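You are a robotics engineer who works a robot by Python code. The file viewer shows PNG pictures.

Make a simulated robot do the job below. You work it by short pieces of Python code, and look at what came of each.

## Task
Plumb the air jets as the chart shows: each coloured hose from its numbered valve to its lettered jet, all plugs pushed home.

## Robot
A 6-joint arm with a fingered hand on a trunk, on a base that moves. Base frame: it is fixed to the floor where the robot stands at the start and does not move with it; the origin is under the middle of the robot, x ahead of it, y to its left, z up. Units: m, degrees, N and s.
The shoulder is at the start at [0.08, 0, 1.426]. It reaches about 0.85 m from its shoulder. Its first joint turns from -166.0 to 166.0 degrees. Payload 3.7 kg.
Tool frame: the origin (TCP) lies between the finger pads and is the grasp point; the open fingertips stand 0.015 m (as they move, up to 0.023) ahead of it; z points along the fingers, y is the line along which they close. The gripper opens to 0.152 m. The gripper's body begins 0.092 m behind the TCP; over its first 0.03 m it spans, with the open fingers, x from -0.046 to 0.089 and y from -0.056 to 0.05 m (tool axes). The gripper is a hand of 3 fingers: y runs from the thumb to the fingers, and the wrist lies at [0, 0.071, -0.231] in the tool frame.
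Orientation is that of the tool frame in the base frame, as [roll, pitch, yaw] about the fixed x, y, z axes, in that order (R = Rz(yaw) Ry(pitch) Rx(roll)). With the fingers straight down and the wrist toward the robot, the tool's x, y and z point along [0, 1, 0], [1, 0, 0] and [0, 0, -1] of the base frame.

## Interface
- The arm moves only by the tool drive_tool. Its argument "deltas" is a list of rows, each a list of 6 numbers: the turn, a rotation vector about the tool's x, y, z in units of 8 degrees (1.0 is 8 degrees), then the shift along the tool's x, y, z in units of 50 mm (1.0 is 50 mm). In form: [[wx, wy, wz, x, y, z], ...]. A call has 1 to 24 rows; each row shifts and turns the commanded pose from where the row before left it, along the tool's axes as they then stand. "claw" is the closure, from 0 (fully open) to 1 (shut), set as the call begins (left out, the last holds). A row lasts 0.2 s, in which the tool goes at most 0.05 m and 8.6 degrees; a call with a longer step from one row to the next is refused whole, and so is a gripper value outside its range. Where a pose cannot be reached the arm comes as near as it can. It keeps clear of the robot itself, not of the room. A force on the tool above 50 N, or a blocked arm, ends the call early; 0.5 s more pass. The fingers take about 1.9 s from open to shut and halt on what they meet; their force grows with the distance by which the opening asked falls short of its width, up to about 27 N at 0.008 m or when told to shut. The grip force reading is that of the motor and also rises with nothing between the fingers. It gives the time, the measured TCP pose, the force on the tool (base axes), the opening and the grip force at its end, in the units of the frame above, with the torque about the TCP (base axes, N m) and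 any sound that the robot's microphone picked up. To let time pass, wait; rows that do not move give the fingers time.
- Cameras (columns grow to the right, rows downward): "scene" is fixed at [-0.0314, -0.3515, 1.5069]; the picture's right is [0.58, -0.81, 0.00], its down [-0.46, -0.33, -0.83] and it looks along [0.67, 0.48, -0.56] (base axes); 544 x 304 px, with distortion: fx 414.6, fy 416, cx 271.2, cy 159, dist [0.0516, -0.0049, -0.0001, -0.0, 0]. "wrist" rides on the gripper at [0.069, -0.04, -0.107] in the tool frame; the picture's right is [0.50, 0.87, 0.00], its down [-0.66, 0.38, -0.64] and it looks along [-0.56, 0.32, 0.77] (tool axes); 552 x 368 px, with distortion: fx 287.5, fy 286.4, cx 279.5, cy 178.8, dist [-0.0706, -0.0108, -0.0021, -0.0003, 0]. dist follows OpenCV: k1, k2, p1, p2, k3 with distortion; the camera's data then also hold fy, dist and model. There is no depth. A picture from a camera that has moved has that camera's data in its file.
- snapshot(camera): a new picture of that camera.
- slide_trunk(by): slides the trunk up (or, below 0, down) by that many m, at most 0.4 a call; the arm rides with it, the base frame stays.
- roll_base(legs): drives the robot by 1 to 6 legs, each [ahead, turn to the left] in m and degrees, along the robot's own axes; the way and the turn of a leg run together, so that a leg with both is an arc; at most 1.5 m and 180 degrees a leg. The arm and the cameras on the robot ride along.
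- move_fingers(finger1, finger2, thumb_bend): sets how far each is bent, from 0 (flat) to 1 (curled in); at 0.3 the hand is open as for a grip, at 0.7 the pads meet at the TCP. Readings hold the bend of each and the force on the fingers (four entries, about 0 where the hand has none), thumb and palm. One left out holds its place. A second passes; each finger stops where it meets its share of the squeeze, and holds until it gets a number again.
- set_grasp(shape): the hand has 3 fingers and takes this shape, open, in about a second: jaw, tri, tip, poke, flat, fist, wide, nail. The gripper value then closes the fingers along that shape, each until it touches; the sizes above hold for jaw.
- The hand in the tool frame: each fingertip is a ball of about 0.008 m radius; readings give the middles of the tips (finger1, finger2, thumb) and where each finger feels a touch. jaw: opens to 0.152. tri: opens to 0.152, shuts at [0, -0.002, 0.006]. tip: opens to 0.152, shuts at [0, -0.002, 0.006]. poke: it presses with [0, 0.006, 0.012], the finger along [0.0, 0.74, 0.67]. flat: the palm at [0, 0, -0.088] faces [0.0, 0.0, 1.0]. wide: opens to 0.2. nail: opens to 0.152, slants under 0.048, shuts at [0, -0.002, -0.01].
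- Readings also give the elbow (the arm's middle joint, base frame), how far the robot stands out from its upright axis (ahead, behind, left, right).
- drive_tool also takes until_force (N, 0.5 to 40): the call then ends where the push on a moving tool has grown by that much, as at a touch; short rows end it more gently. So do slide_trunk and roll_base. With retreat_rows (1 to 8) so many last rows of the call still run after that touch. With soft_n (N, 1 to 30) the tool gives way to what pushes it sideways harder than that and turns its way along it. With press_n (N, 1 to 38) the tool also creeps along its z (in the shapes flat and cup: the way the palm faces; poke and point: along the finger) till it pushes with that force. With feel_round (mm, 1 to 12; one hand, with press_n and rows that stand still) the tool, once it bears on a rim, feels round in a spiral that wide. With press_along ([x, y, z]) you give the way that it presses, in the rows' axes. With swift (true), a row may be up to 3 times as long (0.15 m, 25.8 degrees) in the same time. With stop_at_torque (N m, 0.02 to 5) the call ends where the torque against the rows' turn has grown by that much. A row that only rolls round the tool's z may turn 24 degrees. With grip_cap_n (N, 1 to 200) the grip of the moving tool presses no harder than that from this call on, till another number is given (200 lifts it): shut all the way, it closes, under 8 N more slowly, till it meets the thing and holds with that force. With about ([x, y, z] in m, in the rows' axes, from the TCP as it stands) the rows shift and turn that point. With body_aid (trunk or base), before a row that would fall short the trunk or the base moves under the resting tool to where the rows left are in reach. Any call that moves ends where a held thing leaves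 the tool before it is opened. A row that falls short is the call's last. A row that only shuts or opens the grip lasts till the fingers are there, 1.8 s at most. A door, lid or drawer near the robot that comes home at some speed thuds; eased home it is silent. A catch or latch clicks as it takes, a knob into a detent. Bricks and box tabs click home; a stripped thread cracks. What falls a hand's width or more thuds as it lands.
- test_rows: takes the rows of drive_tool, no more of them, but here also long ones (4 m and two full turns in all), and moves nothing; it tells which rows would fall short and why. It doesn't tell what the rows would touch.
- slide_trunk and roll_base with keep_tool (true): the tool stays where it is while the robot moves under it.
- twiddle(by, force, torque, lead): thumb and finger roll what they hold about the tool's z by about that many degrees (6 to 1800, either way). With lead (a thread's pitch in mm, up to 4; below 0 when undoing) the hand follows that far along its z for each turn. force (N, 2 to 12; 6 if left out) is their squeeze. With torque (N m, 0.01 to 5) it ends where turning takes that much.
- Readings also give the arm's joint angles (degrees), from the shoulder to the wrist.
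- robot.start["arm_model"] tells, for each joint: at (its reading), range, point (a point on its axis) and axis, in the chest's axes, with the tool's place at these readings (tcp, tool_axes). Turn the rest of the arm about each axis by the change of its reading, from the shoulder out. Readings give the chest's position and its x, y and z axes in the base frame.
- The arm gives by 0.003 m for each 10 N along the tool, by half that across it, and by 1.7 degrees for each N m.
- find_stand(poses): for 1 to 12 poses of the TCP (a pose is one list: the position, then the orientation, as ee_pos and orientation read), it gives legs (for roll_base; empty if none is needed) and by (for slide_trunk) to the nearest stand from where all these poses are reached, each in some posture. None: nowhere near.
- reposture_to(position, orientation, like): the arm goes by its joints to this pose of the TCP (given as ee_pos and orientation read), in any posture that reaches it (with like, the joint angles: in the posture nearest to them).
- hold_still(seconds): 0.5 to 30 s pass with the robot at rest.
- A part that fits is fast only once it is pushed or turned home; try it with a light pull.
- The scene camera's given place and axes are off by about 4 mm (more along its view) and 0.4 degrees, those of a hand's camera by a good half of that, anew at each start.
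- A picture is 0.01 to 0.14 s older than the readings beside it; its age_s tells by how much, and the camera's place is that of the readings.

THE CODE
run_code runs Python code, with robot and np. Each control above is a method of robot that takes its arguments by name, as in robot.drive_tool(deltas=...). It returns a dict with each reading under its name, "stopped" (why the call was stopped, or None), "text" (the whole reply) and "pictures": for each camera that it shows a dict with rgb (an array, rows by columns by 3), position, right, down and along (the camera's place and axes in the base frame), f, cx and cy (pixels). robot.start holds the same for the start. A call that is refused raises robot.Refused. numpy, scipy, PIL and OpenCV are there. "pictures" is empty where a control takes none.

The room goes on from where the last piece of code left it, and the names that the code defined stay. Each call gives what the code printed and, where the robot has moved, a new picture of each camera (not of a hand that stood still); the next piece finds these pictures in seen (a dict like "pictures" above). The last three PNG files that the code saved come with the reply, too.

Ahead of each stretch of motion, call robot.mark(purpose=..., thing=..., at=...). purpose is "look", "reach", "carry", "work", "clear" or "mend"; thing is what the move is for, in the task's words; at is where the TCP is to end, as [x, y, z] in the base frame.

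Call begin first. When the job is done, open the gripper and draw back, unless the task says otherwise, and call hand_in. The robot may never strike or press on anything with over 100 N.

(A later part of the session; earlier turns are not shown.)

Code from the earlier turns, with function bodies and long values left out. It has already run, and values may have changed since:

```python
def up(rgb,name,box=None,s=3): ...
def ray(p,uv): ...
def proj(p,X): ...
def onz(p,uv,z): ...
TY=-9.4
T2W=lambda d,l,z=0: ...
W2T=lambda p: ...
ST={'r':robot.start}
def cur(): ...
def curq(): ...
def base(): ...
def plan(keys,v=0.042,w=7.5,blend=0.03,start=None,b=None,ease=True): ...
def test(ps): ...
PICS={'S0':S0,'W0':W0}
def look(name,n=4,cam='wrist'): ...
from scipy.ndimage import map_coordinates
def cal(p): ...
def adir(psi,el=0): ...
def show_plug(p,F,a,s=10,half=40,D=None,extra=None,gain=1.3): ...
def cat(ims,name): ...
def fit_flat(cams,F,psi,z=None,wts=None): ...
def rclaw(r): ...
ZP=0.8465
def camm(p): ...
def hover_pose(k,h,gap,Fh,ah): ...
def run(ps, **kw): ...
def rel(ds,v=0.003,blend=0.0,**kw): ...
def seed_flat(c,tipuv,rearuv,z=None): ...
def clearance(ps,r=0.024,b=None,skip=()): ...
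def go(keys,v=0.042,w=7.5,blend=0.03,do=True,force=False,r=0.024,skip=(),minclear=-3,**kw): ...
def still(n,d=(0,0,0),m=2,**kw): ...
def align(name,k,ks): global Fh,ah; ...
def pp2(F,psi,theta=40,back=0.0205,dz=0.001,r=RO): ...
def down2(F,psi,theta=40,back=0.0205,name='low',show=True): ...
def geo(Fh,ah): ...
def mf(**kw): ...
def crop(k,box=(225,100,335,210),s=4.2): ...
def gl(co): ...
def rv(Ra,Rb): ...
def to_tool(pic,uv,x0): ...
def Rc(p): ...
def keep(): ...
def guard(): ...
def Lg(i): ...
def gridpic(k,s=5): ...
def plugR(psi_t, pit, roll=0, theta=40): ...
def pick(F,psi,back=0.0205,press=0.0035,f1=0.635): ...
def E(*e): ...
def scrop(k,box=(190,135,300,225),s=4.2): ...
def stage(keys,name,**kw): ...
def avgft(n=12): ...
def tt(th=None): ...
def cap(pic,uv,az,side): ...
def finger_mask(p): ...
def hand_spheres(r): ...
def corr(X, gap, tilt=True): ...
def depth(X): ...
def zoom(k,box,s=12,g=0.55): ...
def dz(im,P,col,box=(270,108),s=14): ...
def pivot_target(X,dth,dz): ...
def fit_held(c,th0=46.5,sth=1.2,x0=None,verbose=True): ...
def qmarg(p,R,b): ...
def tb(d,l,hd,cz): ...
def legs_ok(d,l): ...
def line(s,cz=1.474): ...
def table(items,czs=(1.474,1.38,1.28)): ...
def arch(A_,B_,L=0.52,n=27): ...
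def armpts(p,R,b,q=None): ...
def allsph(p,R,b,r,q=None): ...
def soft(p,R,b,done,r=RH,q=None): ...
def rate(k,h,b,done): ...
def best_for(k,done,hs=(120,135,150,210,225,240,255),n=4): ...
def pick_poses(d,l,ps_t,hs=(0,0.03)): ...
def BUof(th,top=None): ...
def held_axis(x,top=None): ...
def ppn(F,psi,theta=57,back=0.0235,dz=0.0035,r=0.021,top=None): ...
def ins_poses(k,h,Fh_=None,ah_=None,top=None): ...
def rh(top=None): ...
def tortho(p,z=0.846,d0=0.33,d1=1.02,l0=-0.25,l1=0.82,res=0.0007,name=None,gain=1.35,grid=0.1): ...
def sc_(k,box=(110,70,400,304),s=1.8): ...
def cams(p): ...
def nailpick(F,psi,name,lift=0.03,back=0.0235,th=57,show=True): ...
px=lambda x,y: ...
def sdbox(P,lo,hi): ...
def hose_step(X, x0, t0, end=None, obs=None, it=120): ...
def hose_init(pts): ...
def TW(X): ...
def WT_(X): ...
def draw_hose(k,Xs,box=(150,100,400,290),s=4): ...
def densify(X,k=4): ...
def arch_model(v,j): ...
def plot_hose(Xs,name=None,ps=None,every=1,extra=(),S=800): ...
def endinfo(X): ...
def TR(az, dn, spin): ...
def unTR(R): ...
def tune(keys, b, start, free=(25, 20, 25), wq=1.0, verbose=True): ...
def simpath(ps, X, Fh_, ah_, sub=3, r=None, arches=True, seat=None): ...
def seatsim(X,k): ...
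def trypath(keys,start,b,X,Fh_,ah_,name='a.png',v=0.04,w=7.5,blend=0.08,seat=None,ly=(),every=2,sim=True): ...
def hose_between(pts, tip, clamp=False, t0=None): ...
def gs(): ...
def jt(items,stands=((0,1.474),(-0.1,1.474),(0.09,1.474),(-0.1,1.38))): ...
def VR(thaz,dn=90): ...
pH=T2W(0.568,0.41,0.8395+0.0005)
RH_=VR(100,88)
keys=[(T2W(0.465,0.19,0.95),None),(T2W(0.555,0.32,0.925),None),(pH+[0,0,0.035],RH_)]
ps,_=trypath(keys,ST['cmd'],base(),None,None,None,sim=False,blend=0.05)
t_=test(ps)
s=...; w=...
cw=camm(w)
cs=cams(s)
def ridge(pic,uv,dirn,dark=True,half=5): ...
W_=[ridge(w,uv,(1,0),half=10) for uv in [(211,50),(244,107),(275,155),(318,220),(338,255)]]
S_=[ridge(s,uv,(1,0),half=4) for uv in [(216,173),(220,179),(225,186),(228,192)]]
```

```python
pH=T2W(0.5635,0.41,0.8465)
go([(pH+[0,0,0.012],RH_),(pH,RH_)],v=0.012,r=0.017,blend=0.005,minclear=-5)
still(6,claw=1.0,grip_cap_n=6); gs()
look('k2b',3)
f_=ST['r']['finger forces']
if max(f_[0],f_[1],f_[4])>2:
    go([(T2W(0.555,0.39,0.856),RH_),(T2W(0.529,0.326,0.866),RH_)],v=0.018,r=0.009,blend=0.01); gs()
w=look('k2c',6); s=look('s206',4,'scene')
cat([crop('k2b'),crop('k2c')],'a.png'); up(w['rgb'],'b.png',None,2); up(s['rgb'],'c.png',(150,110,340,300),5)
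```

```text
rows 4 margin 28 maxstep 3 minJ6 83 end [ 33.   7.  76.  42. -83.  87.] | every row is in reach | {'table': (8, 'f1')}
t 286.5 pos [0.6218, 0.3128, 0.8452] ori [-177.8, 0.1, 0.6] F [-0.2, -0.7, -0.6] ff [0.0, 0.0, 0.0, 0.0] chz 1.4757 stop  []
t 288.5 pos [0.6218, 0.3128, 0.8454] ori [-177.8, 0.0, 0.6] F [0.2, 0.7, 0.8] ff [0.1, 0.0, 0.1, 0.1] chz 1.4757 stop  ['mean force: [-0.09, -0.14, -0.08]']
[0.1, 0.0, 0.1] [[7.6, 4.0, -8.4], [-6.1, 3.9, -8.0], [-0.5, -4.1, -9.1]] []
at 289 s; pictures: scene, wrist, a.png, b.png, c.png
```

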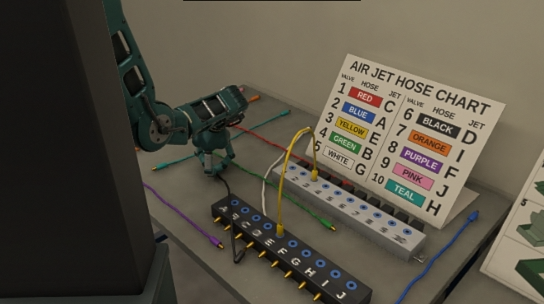

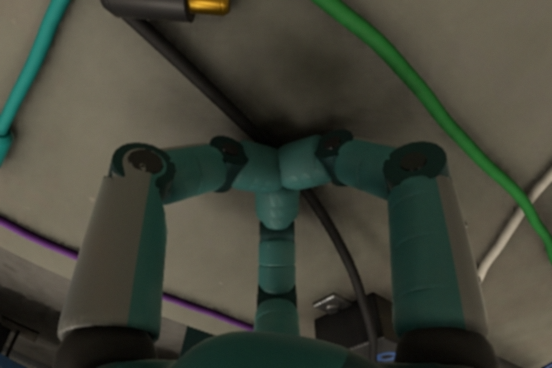

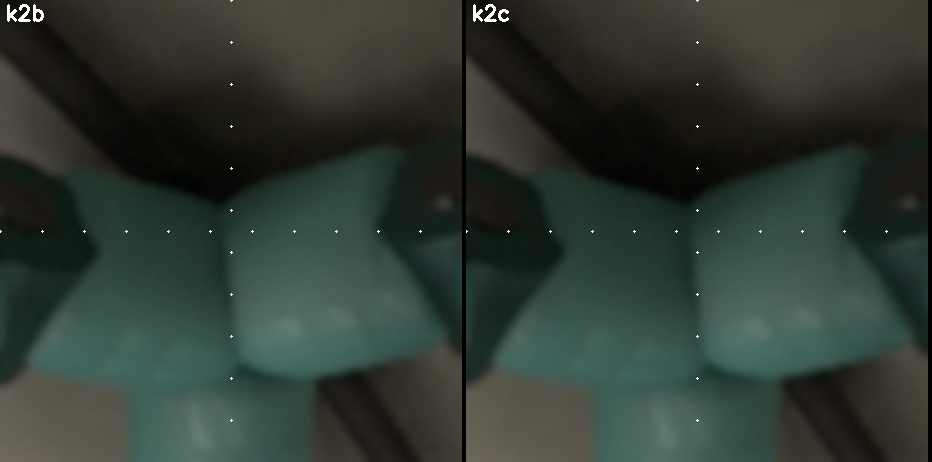

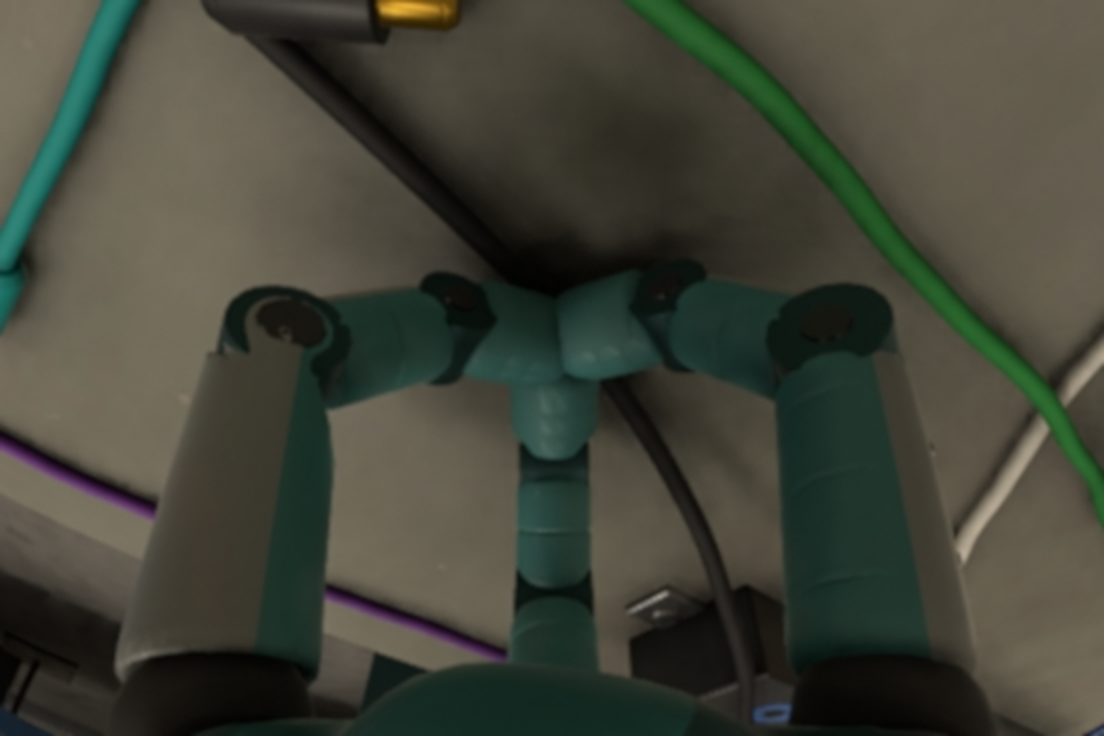

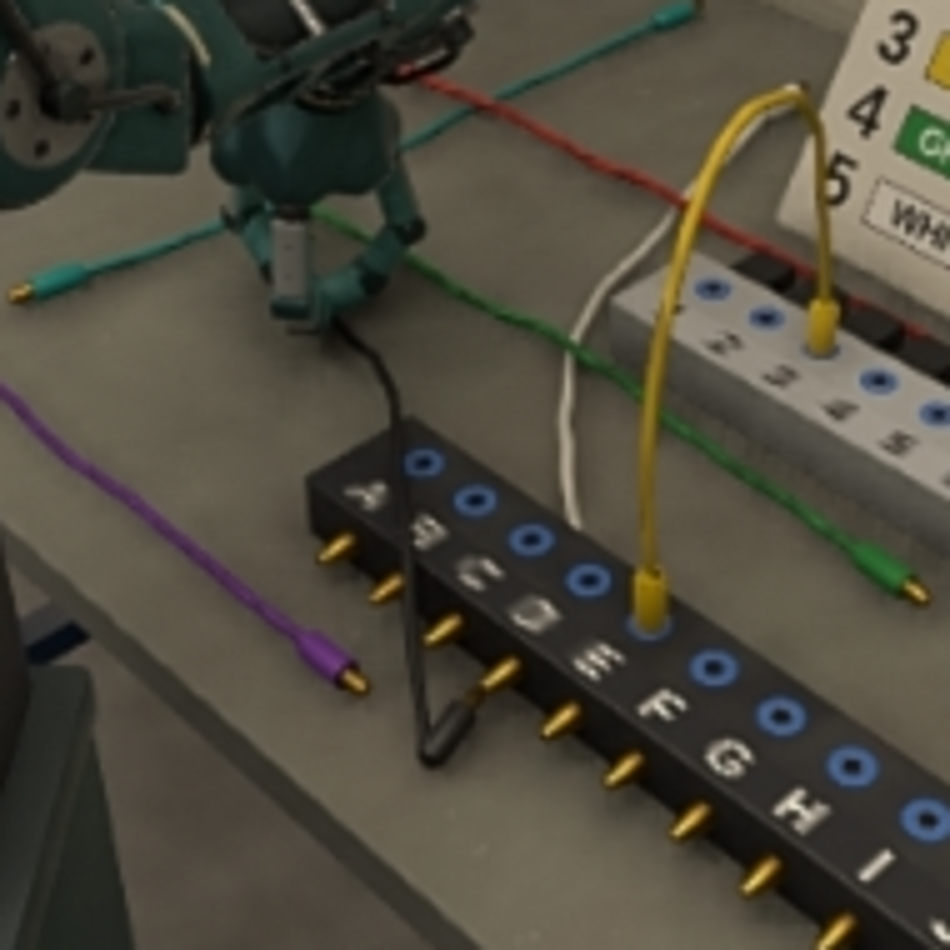

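```python
print(rclaw(0.0135))
still(3,claw=float(rclaw(0.0135)),grip_cap_n=6); gs()
rel([(0,0,-0.010)],v=0.003,until_force=2.5); gs()
still(6,claw=1.0,grip_cap_n=6); gs()
look('k2d',4); cat([crop('k2c'),crop('k2d')],'a.png')
```

```text
0.9317585301837271
t 292.1 pos [0.6218, 0.3128, 0.8453] ori [-177.8, 0.0, 0.6] F [-0.3, 0.8, 0.2] ff [0.1, 0.1, 0.0, 0.0] chz 1.4757 stop  ['mean force: [-0.01, 0.39, -0.05]']
[0.1, 0.1, 0.0] [[11.8, 7.7, -10.7], [-11.1, 5.8, -10.7], [-0.2, -13.6, -10.2]] []
t 293.3 pos [0.6239, 0.3121, 0.8427] ori [-177.8, 0.0, 0.6] F [-0.2, -0.1, 1.6] ff [0.0, 0.0, 0.0, 0.0] chz 1.4755 stop stopped in row 3: the force on the tool changed by as much a []
[0.0, 0.0, 0.0] [[11.8, 7.7, -10.7], [-11.3, 6.7, -10.1], [-0.2, -13.6, -10.2]] []
t 295.2 pos [0.6237, 0.3137, 0.8455] ori [-178.0, -0.1, 0.6] F [-0.9, 0.4, 6.4] ff [0.0, 0.1, 0.0, 0.1] chz 1.4753 stop stopped in row 6: the held thing left the tool; the commande ['mean force: [0.18, -0.34, 1.6]']
[0.0, 0.1, 0.0] [[3.2, 2.5, -7.3], [-7.6, 4.5, -9.5], [-0.3, -9.2, -8.1]] []
at 295 s; pictures: scene, wrist, a.png
```

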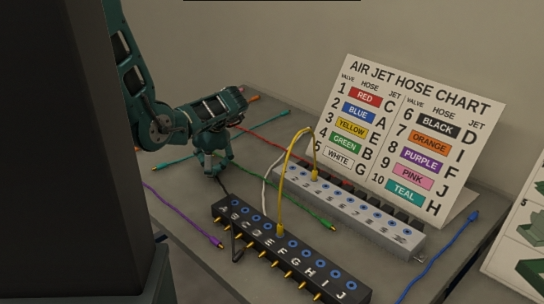

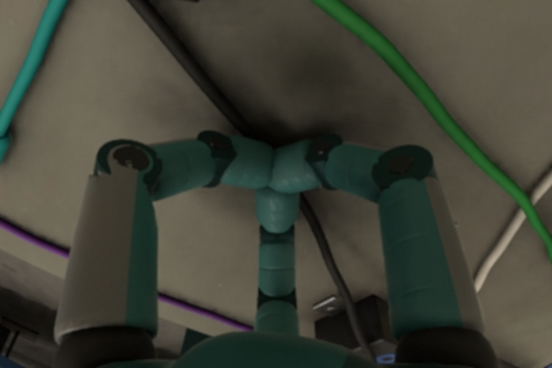

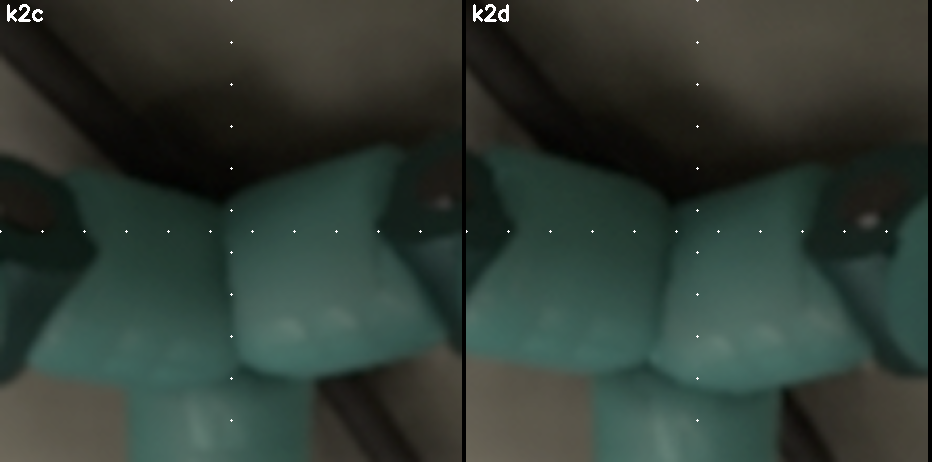

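```python
ST['cmd']=cur(); p,R=ST['cmd']
ps=plan([(p+T2W(-0.038,-0.070,0),R)],v=0.012,start=(p,R)); print(clearance(ps,0.008))
run(ps,press_n=3); ST['cmd']=cur(); gs()
w=look('k2e',6); s=look('s207',4,'scene')
up(w['rgb'],'b.png',None,2); up(s['rgb'],'c.png',(150,110,340,300),5)
```

```text
{'table': (7, 'f2'), 'jets': (23, 'f2')}
t 297.1 pos [0.574, 0.2501, 0.8448] ori [-177.7, -0.1, 0.6] F [0.4, 0.4, 3.2] ff [0.0, 0.0, 0.1, 0.1] chz 1.4763 stop  []
[0.0, 0.0, 0.1] [[3.8, 1.8, -7.2], [-6.6, 3.7, -8.4], [0.3, -8.1, -8.1]] []
at 297 s; pictures: scene, wrist, b.png, c.png
```

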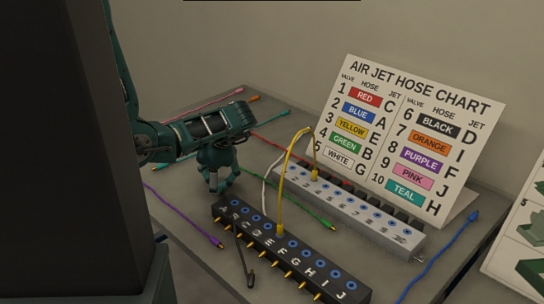

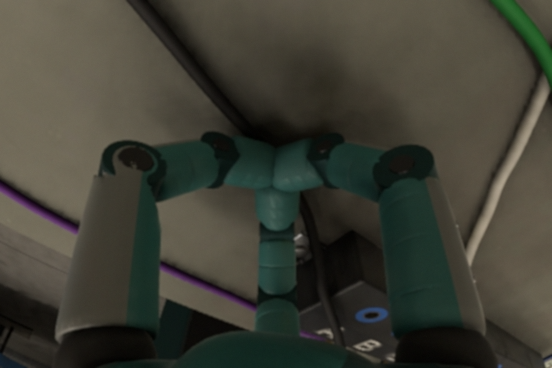

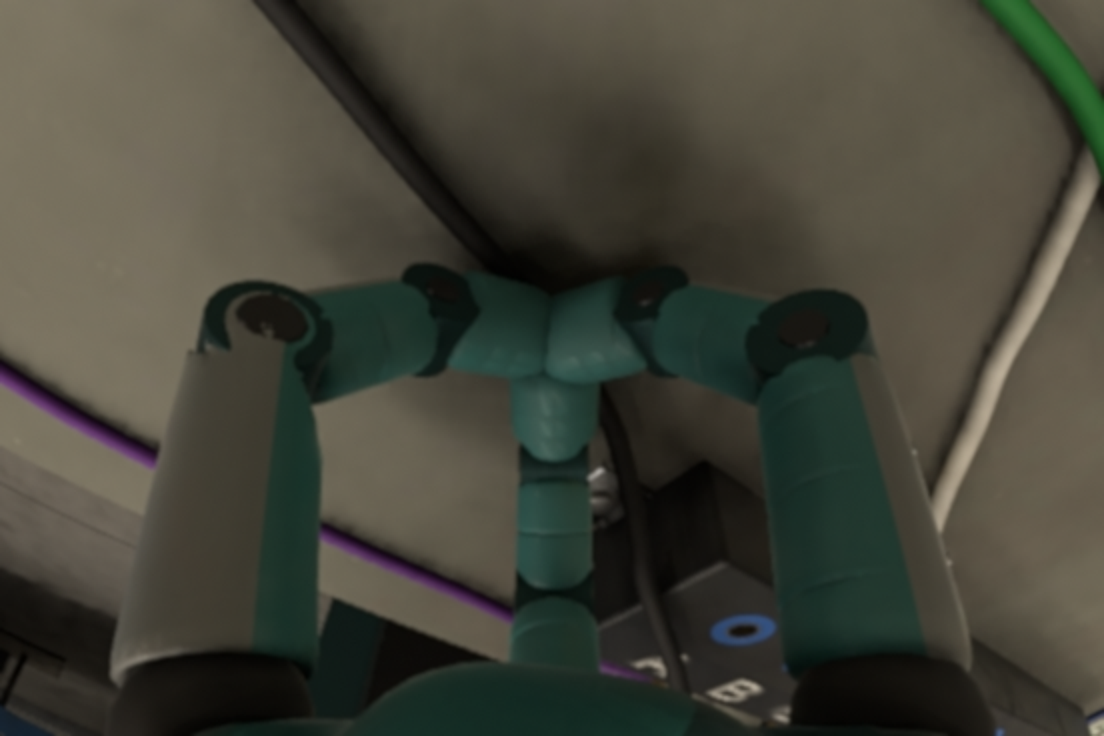

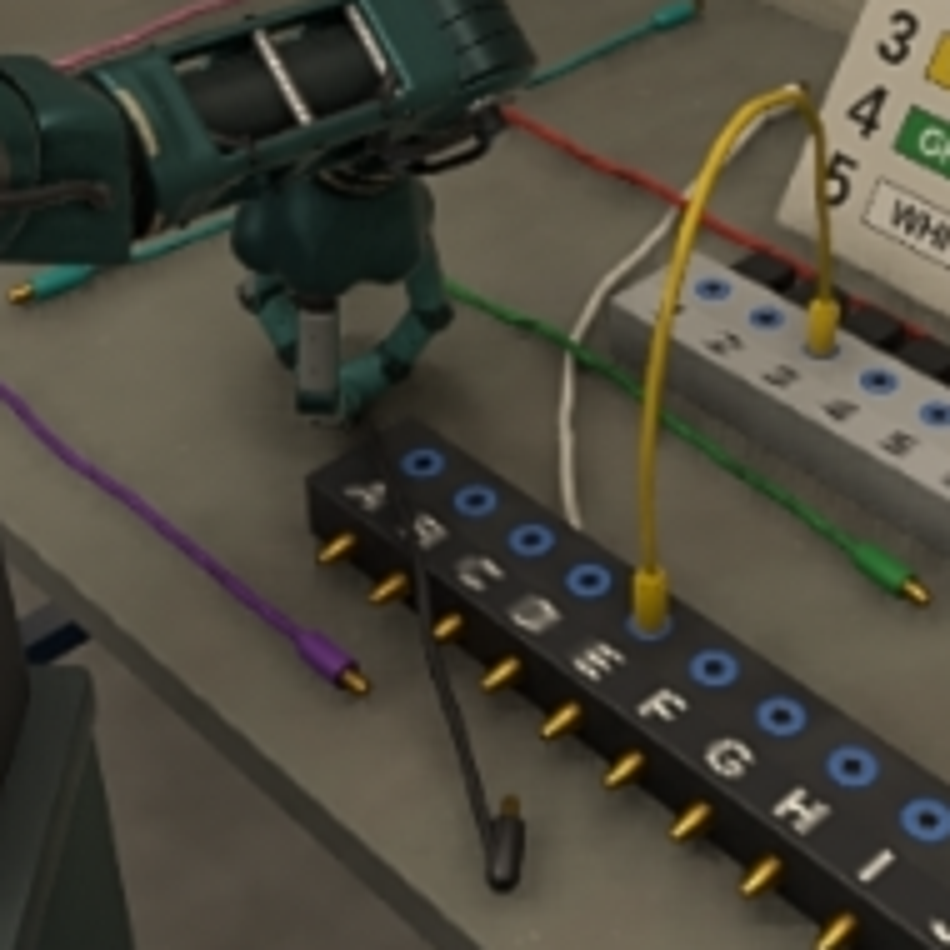

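```python
Fg=T2W(0.575,0.452,ZP); p,R=ppn(Fg,58+TY,57,back=0.020)
robot.mark(purpose='reach',thing='black hose, left plug',at=[float(x) for x in p])
rel([(0,0,0.012)],v=0.012)
go([(T2W(0.535,0.37,0.885),None),(p+[0,0,0.04],R)],v=0.03,r=0.021,blend=0.02,claw=0.832,grip_cap_n=200)
w=look('k3a',6); up(w['rgb'],'a.png',None,2)
tortho(cal(w),0.8465,0.48,0.68,0.33,0.60,0.0003,'b.png',1.8,0.05);
```

```text
t 297.9 pos [0.5732, 0.249, 0.8554] ori [-177.9, 0.0, 0.6] F [0.0, 0.0, 0.5] ff [0.0, 0.1, 0.0, 0.0] chz 1.4763 stop  []
rows 9 margin 22 maxstep 8 minJ6 49 end [ 38. -10.  88.  78. -49.  88.] | every row is in reach | {'table': (24, 'f2'), 'jets': (31, 'f2')}
t 300.1 pos [0.6347, 0.346, 0.8849] ori [-147.4, 0.0, -41.4] F [0.7, -1.0, -0.3] ff [0.0, 0.1, 0.0, 0.0] chz 1.4763 stop  []
at 300 s; pictures: scene, wrist, a.png, b.png
```

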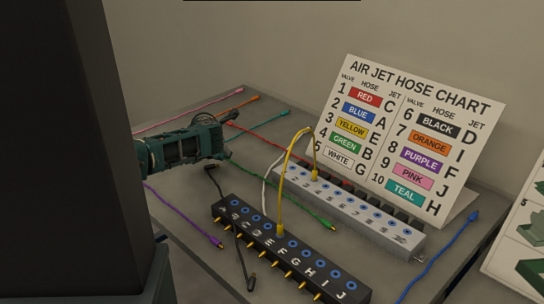

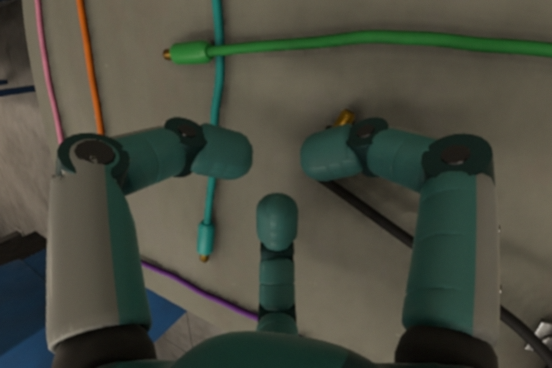

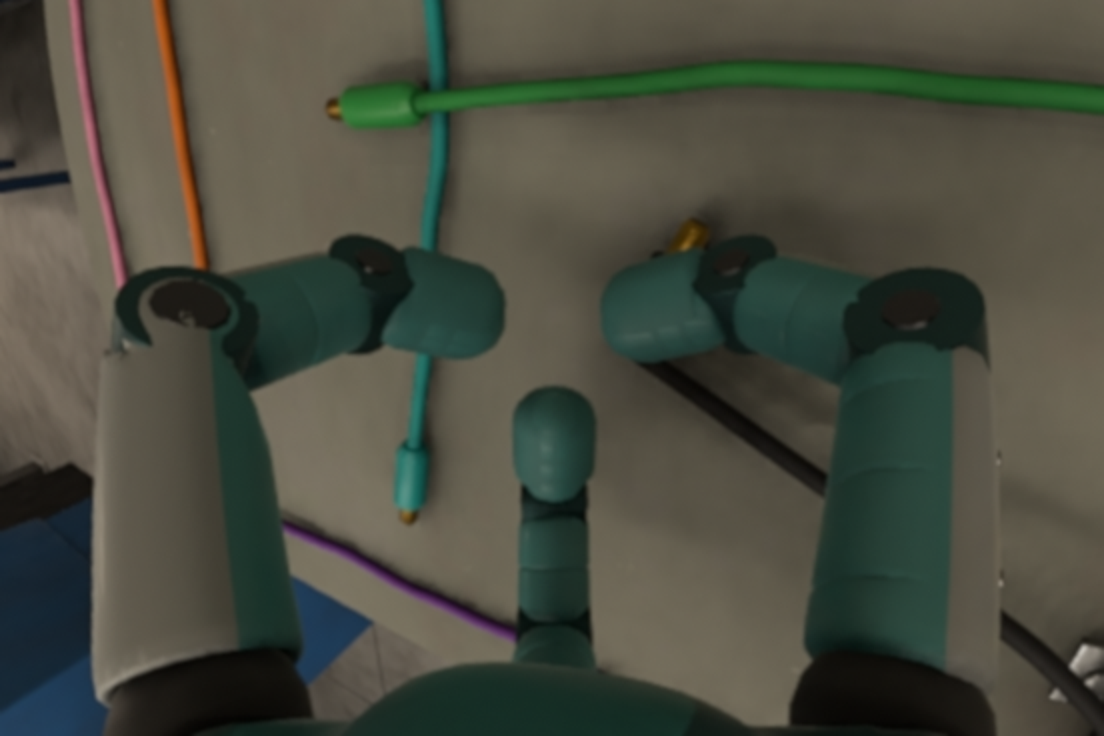

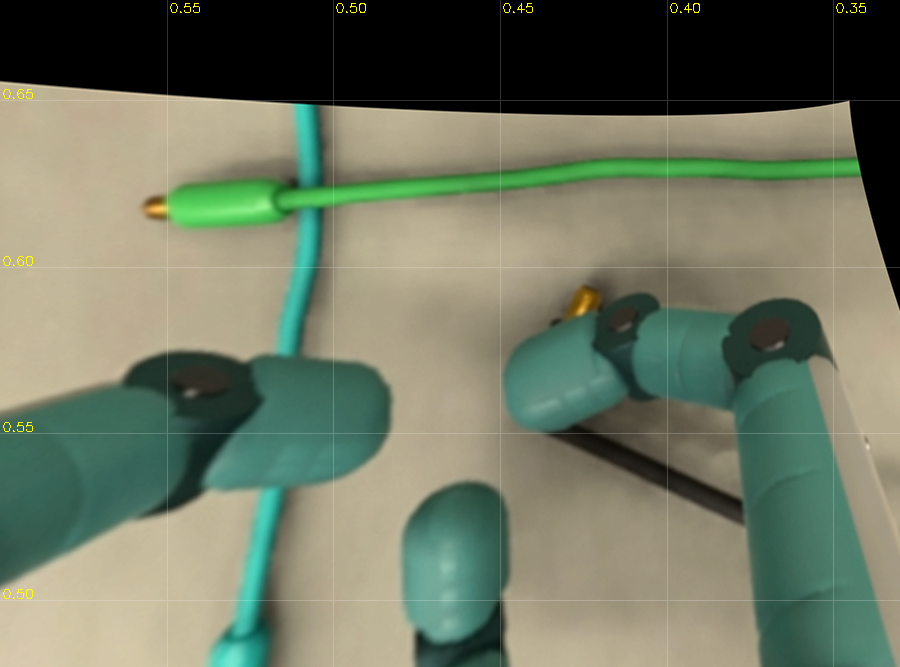

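```python
s=look('s208',6,'scene'); cs=cams(s); cw=camm(w)
F,psi,sc=fit_flat([cw,cs],T2W(0.582,0.428,ZP),-26+TY); print(W2T(F),psi-TY,sc)
cat([show_plug(cw,F,adir(psi),s=6,half=45),show_plug(cs,F,adir(psi),s=14,half=19)],'a.png')
ST['top']='f1'; RH=rh(); NH=BUof(57)[1]
def segd(P,A,B):
    d=B-A; t=np.clip((P-A)@d/(d@d),0,1); return np.linalg.norm(P-A-t[:,None]*d,axis=1)
def obj_clear(p,R,r,F,psi,hoses=()):
    N_,C_,Rr_=hand_spheres(r); C_=p+C_@R.T; a=adir(psi); d=segd(C_,F-a*0.003,F-a*0.025)-0.0068-Rr_; o={'plug':(round(d.min()*1e3,1),N_[d.argmin()])}
    for i,H in enumerate(hoses):
        d=np.min([segd(C_,H[j],H[j+1]) for j in range(len(H)-1)],0)-0.003-Rr_; o['h%d'%i]=(round(d.min()*1e3,1),N_[d.argmin()])
    return o
J=F-adir(psi)*0.0297; Hb=np.array([J,T2W(0.522,0.375,0.858),T2W(0.49,0.28,0.879)]); Hg=TW([(0.618,0.55,0.847),(0.63,0.42,0.843),(0.63,0.3,0.843)])
for az_ in (-26,-15,-5,5):
    p,R=ppn(J+adir(psi)*0.022+adir(az_+TY)*0.0235,az_+TY,57); print(az_,obj_clear(p+[0,0,.003],R,0.021,F,psi,[Hb,Hg]),np.round(qmarg(p,R,base())[1]),round(qmarg(p,R,base())[0]))
for az_ in (20,38,50):
    p,R=ppn(J+adir(az_+TY)*0.0455,az_+TY,57); print(az_,np.round(qmarg(p,R,base())[1]),round(qmarg(p,R,base())[0]))
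print(np.round(curq()))
```

```text
[0.5814 0.4264 0.8465] -15.119930116868757 3.4724268603252977
-26 {'plug': (np.float64(2.9), 'f2'), 'h0': (np.float64(-8.9), 'f2'), 'h1': (np.float64(32.4), 'f1')} [ 11.  -4.  85.  11. -48. 106.] 14
-15 {'plug': (np.float64(3.7), 'th'), 'h0': (np.float64(-5.3), 'f2'), 'h1': (np.float64(30.8), 'f1')} [ 15.  -5.  86.  21. -52.  87.] 13
-5 {'plug': (np.float64(2.9), 'th'), 'h0': (np.float64(-0.3), 'f2'), 'h1': (np.float64(29.9), 'f1')} [ 19.  -5.  87.  28. -58.  71.] 13
5 {'plug': (np.float64(1.7), 'th'), 'h0': (np.float64(8.2), 'f2'), 'h1': (np.float64(29.5), 'f1')} [ 23.  -5.  86.  32. -65.  58.] 13
20 [ 26.  -2.  83.  35. -74.  42.] 17
38 [ 29.   2.  79.  35. -86.  25.] 21
50 [ 30.   5.  75.  33. -93.  14.] 22
[ 38. -10.  87.  78. -49.  88.]
at 300 s; pictures: a.png
```

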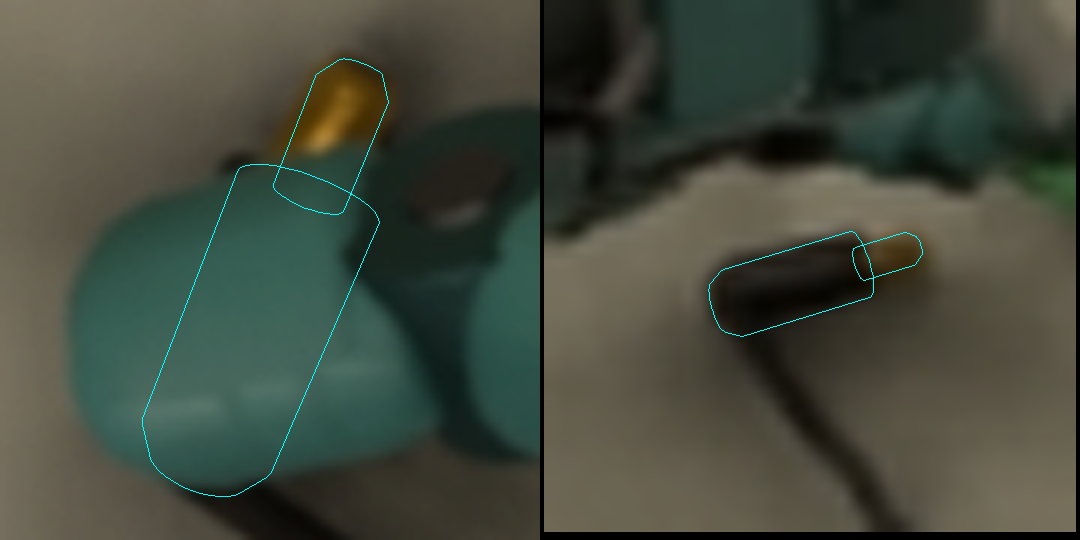

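```python
az0=5
p,R=ppn(J+adir(psi)*0.022+adir(az0+TY)*0.0235,az0+TY,57)
go([(p+[0,0,0.02],R)],v=0.03,r=0.021)
w=look('k3b',6); cw=camm(w); F,psi,sc=fit_flat([cw],F,psi); print(W2T(F),psi-TY,sc)
cat([show_plug(cw,F,adir(psi),s=6,half=50)],'a.png'); up(w['rgb'],'b.png',None,2)
```

```text
rows 12 margin 46 maxstep 4 minJ6 49 end [ 23.  -5.  91.  31. -69.  60.] | every row is in reach | {'table': (20, 'f2')}
t 302.9 pos [0.6482, 0.3269, 0.8648] ori [162.0, -28.0, 30.0] F [-0.1, 0.2, 0.2] ff [0.0, 0.0, 0.0, 0.0] chz 1.4763 stop  []
[0.5817 0.4277 0.8465] -23.93468004497987 1.560711346972408
at 303 s; pictures: scene, wrist, a.png, b.png
```

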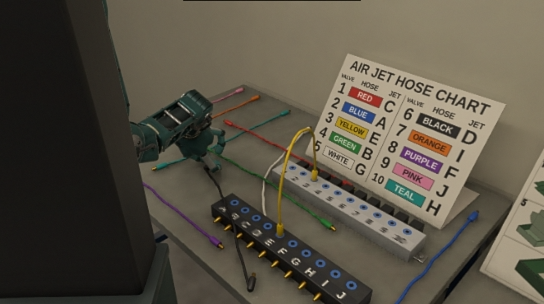

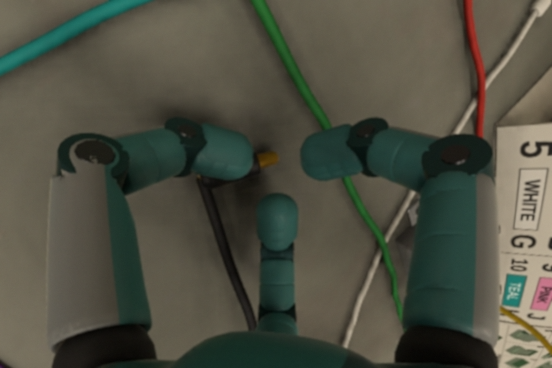

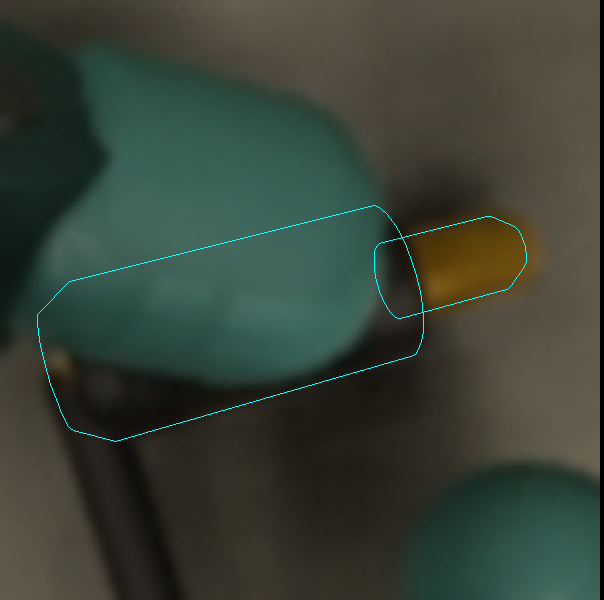

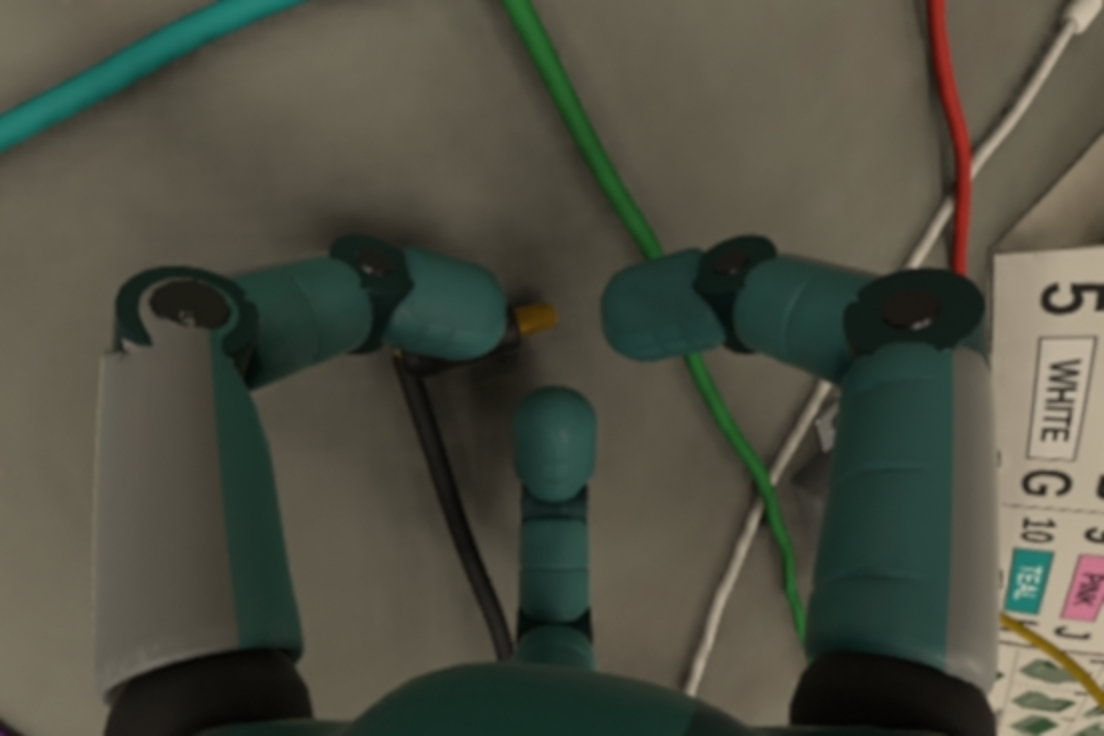

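```python
J=F-adir(psi)*0.0297; Hb[0]=J
def at_(azp,azh,d): 
    p,R=ppn(J+adir(azp+TY)*d+adir(azh+TY)*0.0235,azh+TY,57); return p+[0,0,0.004],R
k0=at_(psi-TY+3,3,0.022); print(obj_clear(*k0,0.021,F,psi,[Hb]))
keys=[(k0[0]+[0,0,0.008],k0[1]),k0,at_(10,20,0.021),at_(35,35,0.021),at_(52,45,0.019)]
r=go(keys,v=0.006,w=5,r=0.021,blend=0.003,until_force=4)
w=look('k3c',6); cw=camm(w); F,psi,sc=fit_flat([cw],J+adir(40+TY)*0.0297,40+TY); print(W2T(F),psi-TY,sc,W2T(F-adir(psi)*0.0297))
cat([show_plug(cw,F,adir(psi),s=6,half=50)],'a.png')
```

```text
{'plug': (np.float64(2.1), 'th'), 'h0': (np.float64(6.7), 'f2')}
rows 13 margin 25 maxstep 5 minJ6 64 end [ 29.   4.  78.  34. -90.  20.] | every row is in reach | {'table': (4, 'f2')}
t 305.9 pos [0.6438, 0.3625, 0.8487] ori [162.0, -27.8, 70.3] F [-0.4, 0.1, 0.1] ff [0.0, 0.0, 0.0, 0.0] chz 1.4763 stop  []
[0.578  0.4567 0.8465] 35.042541563563894 1.597161420331163 [0.5537 0.4397 0.8465]
at 306 s; pictures: scene, wrist, a.png
```

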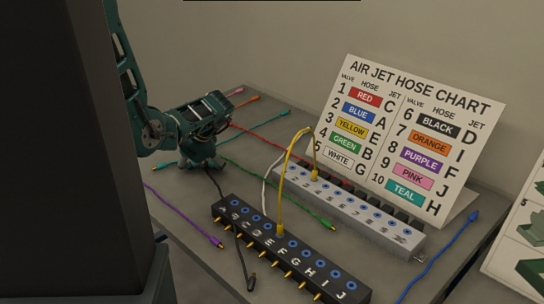

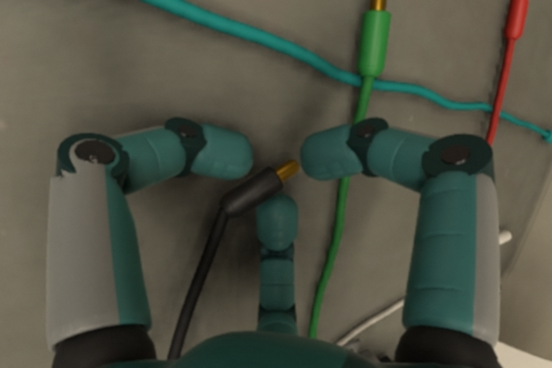

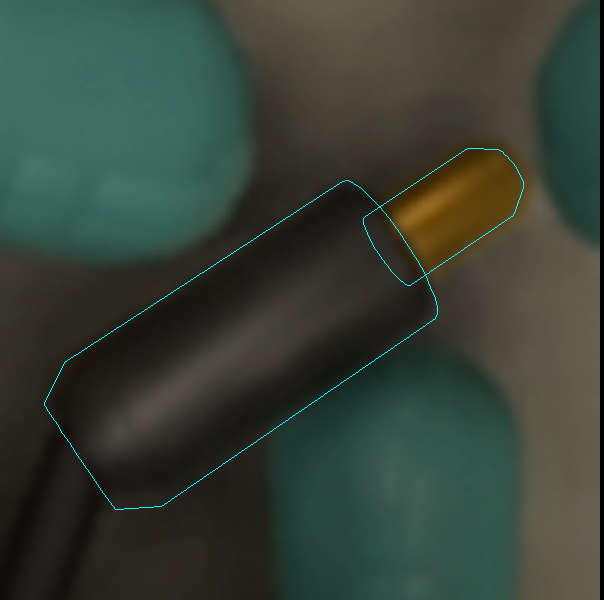

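```python
def nailpick(F,psi,name,lift=0.025,back=0.0225,th=57,caps=(14,200),pre=0.006,dpsi=0):
    p,R=ppn(F-adir(psi)*back+adir(psi+dpsi)*back,psi+dpsi,th,back=back)
    go([(p+[0,0,pre],R),(p-[0,0,.008],R)],v=0.004,minclear=-40,until_force=2.5,r=0.021,blend=0.001)
    print('rel',np.round(WT_(cur()[0]-p)*1e3,1))
    still(7,(0,0,-0.002),claw=1.0,grip_cap_n=9); gs()
    look(name+'a',3); ims=[crop(name+'a')]
    for i,c in enumerate(caps):
        rel([(0,0,lift/len(caps))],v=0.003,claw=1.0,grip_cap_n=c); gs(); look(name+'bcd'[i],4); ims.append(crop(name+'bcd'[i]))
    cat(ims,'a.png'); return PICS[name+'bcd'[len(caps)-1]]
robot.mark(purpose='reach',thing='black hose, left plug',at=[float(x) for x in ppn(F,psi,57)[0]])
w=nailpick(F,psi,'k4',pre=0.004,dpsi=3)
cw=camm(w); Fh,ah,Ch=fit_held(cw,47,2.5); pe,Re=cur(); cat([show_plug(cw,pe+Re@Fh,Re@ah,s=6,half=46)],'b.png')
```

```text
rows 8 margin 25 maxstep 2 minJ6 85 end [ 29.   1.  78.  35. -85.  24.] | every row is in reach | {'table': (-8, 'f2')}
t 307.6 pos [0.6365, 0.3515, 0.8481] ori [162.1, -27.8, 63.1] F [0.0, -0.5, 0.1] ff [0.0, 0.2, 0.2, 0.2] chz 1.4763 stop stopped in row 6: the force on the tool changed by as much a []
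rel [ 1.7 -0.3  0.8]
t 309.6 pos [0.6355, 0.352, 0.845] ori [161.9, -27.7, 63.3] F [0.9, -0.4, 2.7] ff [4.1, 9.6, 7.6, 0.0] chz 1.4763 stop  ['mean force: [0.17, -0.01, 2.59]']
[4.1, 9.6, 7.6] [[10.0, 4.7, -12.7], [-13.5, 8.5, -10.0], [0.3, -14.9, -9.7]] [[3.0, 2.9, -5.8], [-11.0, 1.3, -4.1], [-5.2, -8.6, -5.0]]
t 311.1 pos [0.6357, 0.3516, 0.8579] ori [162.0, -27.7, 63.2] F [0.6, -0.3, -0.4] ff [1.6, 10.3, 10.6, 0.0] chz 1.4763 stop  []
[1.6, 10.3, 10.6] [[9.9, 5.6, -11.8], [-13.5, 8.5, -10.0], [-0.5, -14.3, -9.6]] [[3.8, 3.2, -4.5], [-10.6, 0.8, -5.1], [-4.7, -8.8, -5.8]]
t 312.6 pos [0.6349, 0.3525, 0.872] ori [162.0, -27.7, 63.2] F [-0.6, -0.7, -0.2] ff [6.5, 18.5, 19.5, 0.0] chz 1.4763 stop  []
[6.5, 18.5, 19.5] [[7.4, 3.5, -12.1], [-13.8, 8.0, -10.9], [-0.5, -14.3, -9.6]] [[1.3, 2.2, -5.9], [-11.3, 0.5, -4.5], [-4.4, -8.7, -5.2]]
back 21.8 theta 43.2 ntilt -1.2 seat -0.4 -0.3 sc 1.59 tip [13.1  8.8 18.2]
at 313 s; pictures: scene, wrist, a.png, b.png
```

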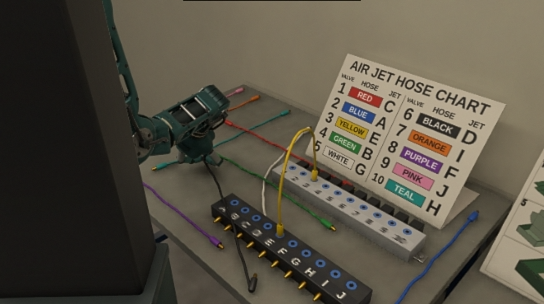

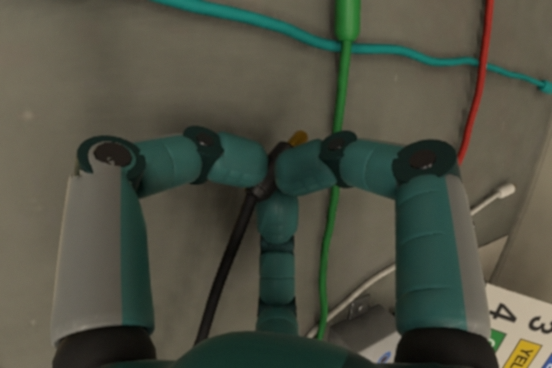

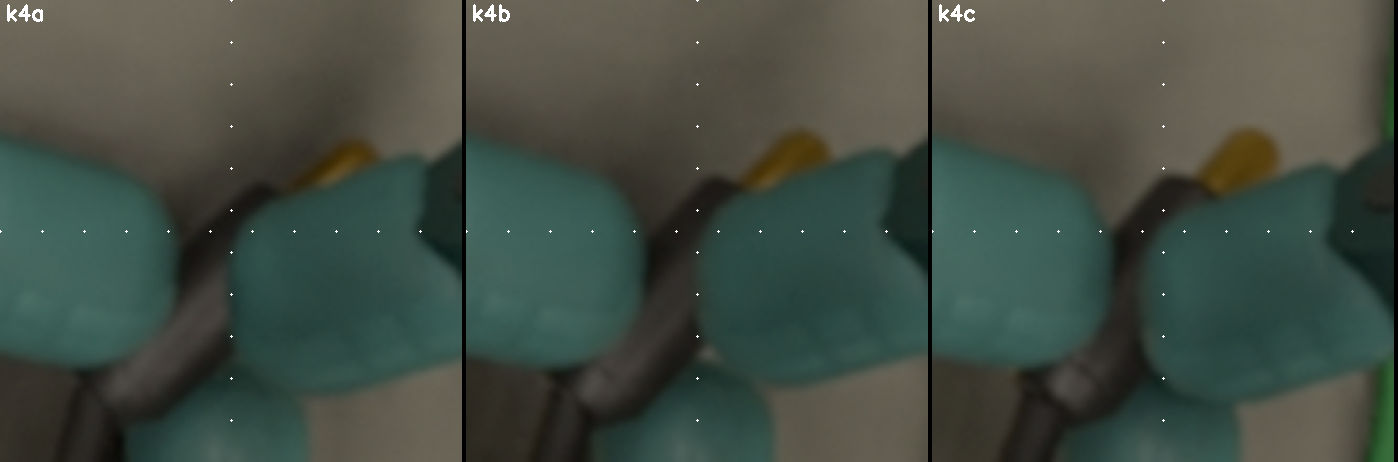

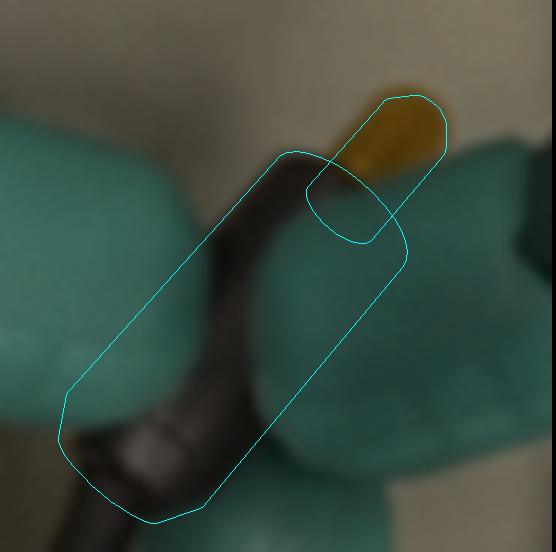

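```python
pc,Rc0=ST['cmd']; print(unTR(Rc0)); b0=base()
x0=WT_(pc+Rc0@(Fh-ah*0.0297))
cs=cams(look('s209',4,'scene')); F1,ps1_,sc=seed_flat(cs,(252,269.5),(250.3,287)); print(W2T(F1),ps1_-TY)
J1=WT_(F1-adir(ps1_)*0.0297)
X5=hose_between([x0,(0.49,0.28,0.879),(0.45,0.2,0.879),J1],WT_(F1+adir(ps1_)*0.0103))
pD,RD=hover_pose('D',228,0.03,Fh,ah); print(unTR(RD),qmarg(pD,RD,b0))
k2=tune([((0.60,0.38,1.10),30,35,-120),((0.57,0.44,1.33),10,5,-120),((0.56,0.50,1.32),10,5,-115),((0.555,0.40,1.22),0,15,-90),((0.54,0.27,1.05),20,35,-20),(pD,RD)],b0,ST['cmd'])
ps2,Xs2=trypath(k2,ST['cmd'],b0,X5,Fh,ah,'a.png',ly=('green','teal','red','white','purple'),blend=0.04); endinfo(seatsim(Xs2[-1],'D')); print(test(ps2))
```

```text
[  38.1   57.  -120. ]
[0.3938 0.0638 0.8465] 34.89847950195205
[48.  46.8 58.2] (np.float64(23.214747732141134), array([117.7725,  -8.6634,  92.8194,  71.4299, -83.052 , 124.2012]))
(0.6, 0.38, 1.1) [  26.   34. -113.] 11
(0.57, 0.44, 1.33) [  54.  -21. -106.] 16
(0.56, 0.5, 1.32) [ -23.   -8. -114.] 16
(0.555, 0.4, 1.22) [  2.  20. -91.] -10
(0.54, 0.27, 1.05) [ 20.  35. -20.] 27
rows 52 margin -15 maxstep 24 minJ6 58 end [118.  -9.  93.  71. -83. 124.]
marg [17, 15, 12, 11, 10, 10, 10, 10, 10, 9, 8, 9, 10, 11, 14, 15, 9, 3, -3, -8, -13, -15, -14, -11, -7, -2, 4, 11, 11, 5, 0, -5, -8, -9, -9, -8, -5, -1, 2, 7, 12, 17, 22, 27, 28, 30, 26, 27, 26, 26, 25, 23, 23]
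soft [-100, -100, -100, -100, -100, -100, -100, -100, -100, -100, -100, -100, -100, -100, -100, -100, -100, -100, -100, -100, -100, -100, -100, -100, -100, -100, -100, -100, -100, -100, -100, -100, -100, -100, -100, -100, -100, -100, -100, -100, -100, -100, -90, -79, -66, -53, -39, -26, -20, -17, 1, 2, -4]
{'jets': (36, 'f1'), 'plugs': (16, 'f1')}
loose plug F [0.54  0.433 0.846] az -96 el 1
loose plug F [0.539 0.434 0.846] az -97 el 2
would fall short: row 9, 10, 11, 12, 13, 14, 15, 16, 17 (row 9: joint 3 at its end (1 is at the shoulder); short by 0.011 m and 19.0 degrees; another posture of the arm reaches the last pose; with body_aid the robot looks for a place from which the rows are in reach)
fingertips at the last pose, as now bent (base frame): [[0.499, 0.037, 0.935], [0.5, 0.056, 0.944], [0.517, 0.036, 0.943]]
at 313 s; pictures: scene, wrist, a.png
```

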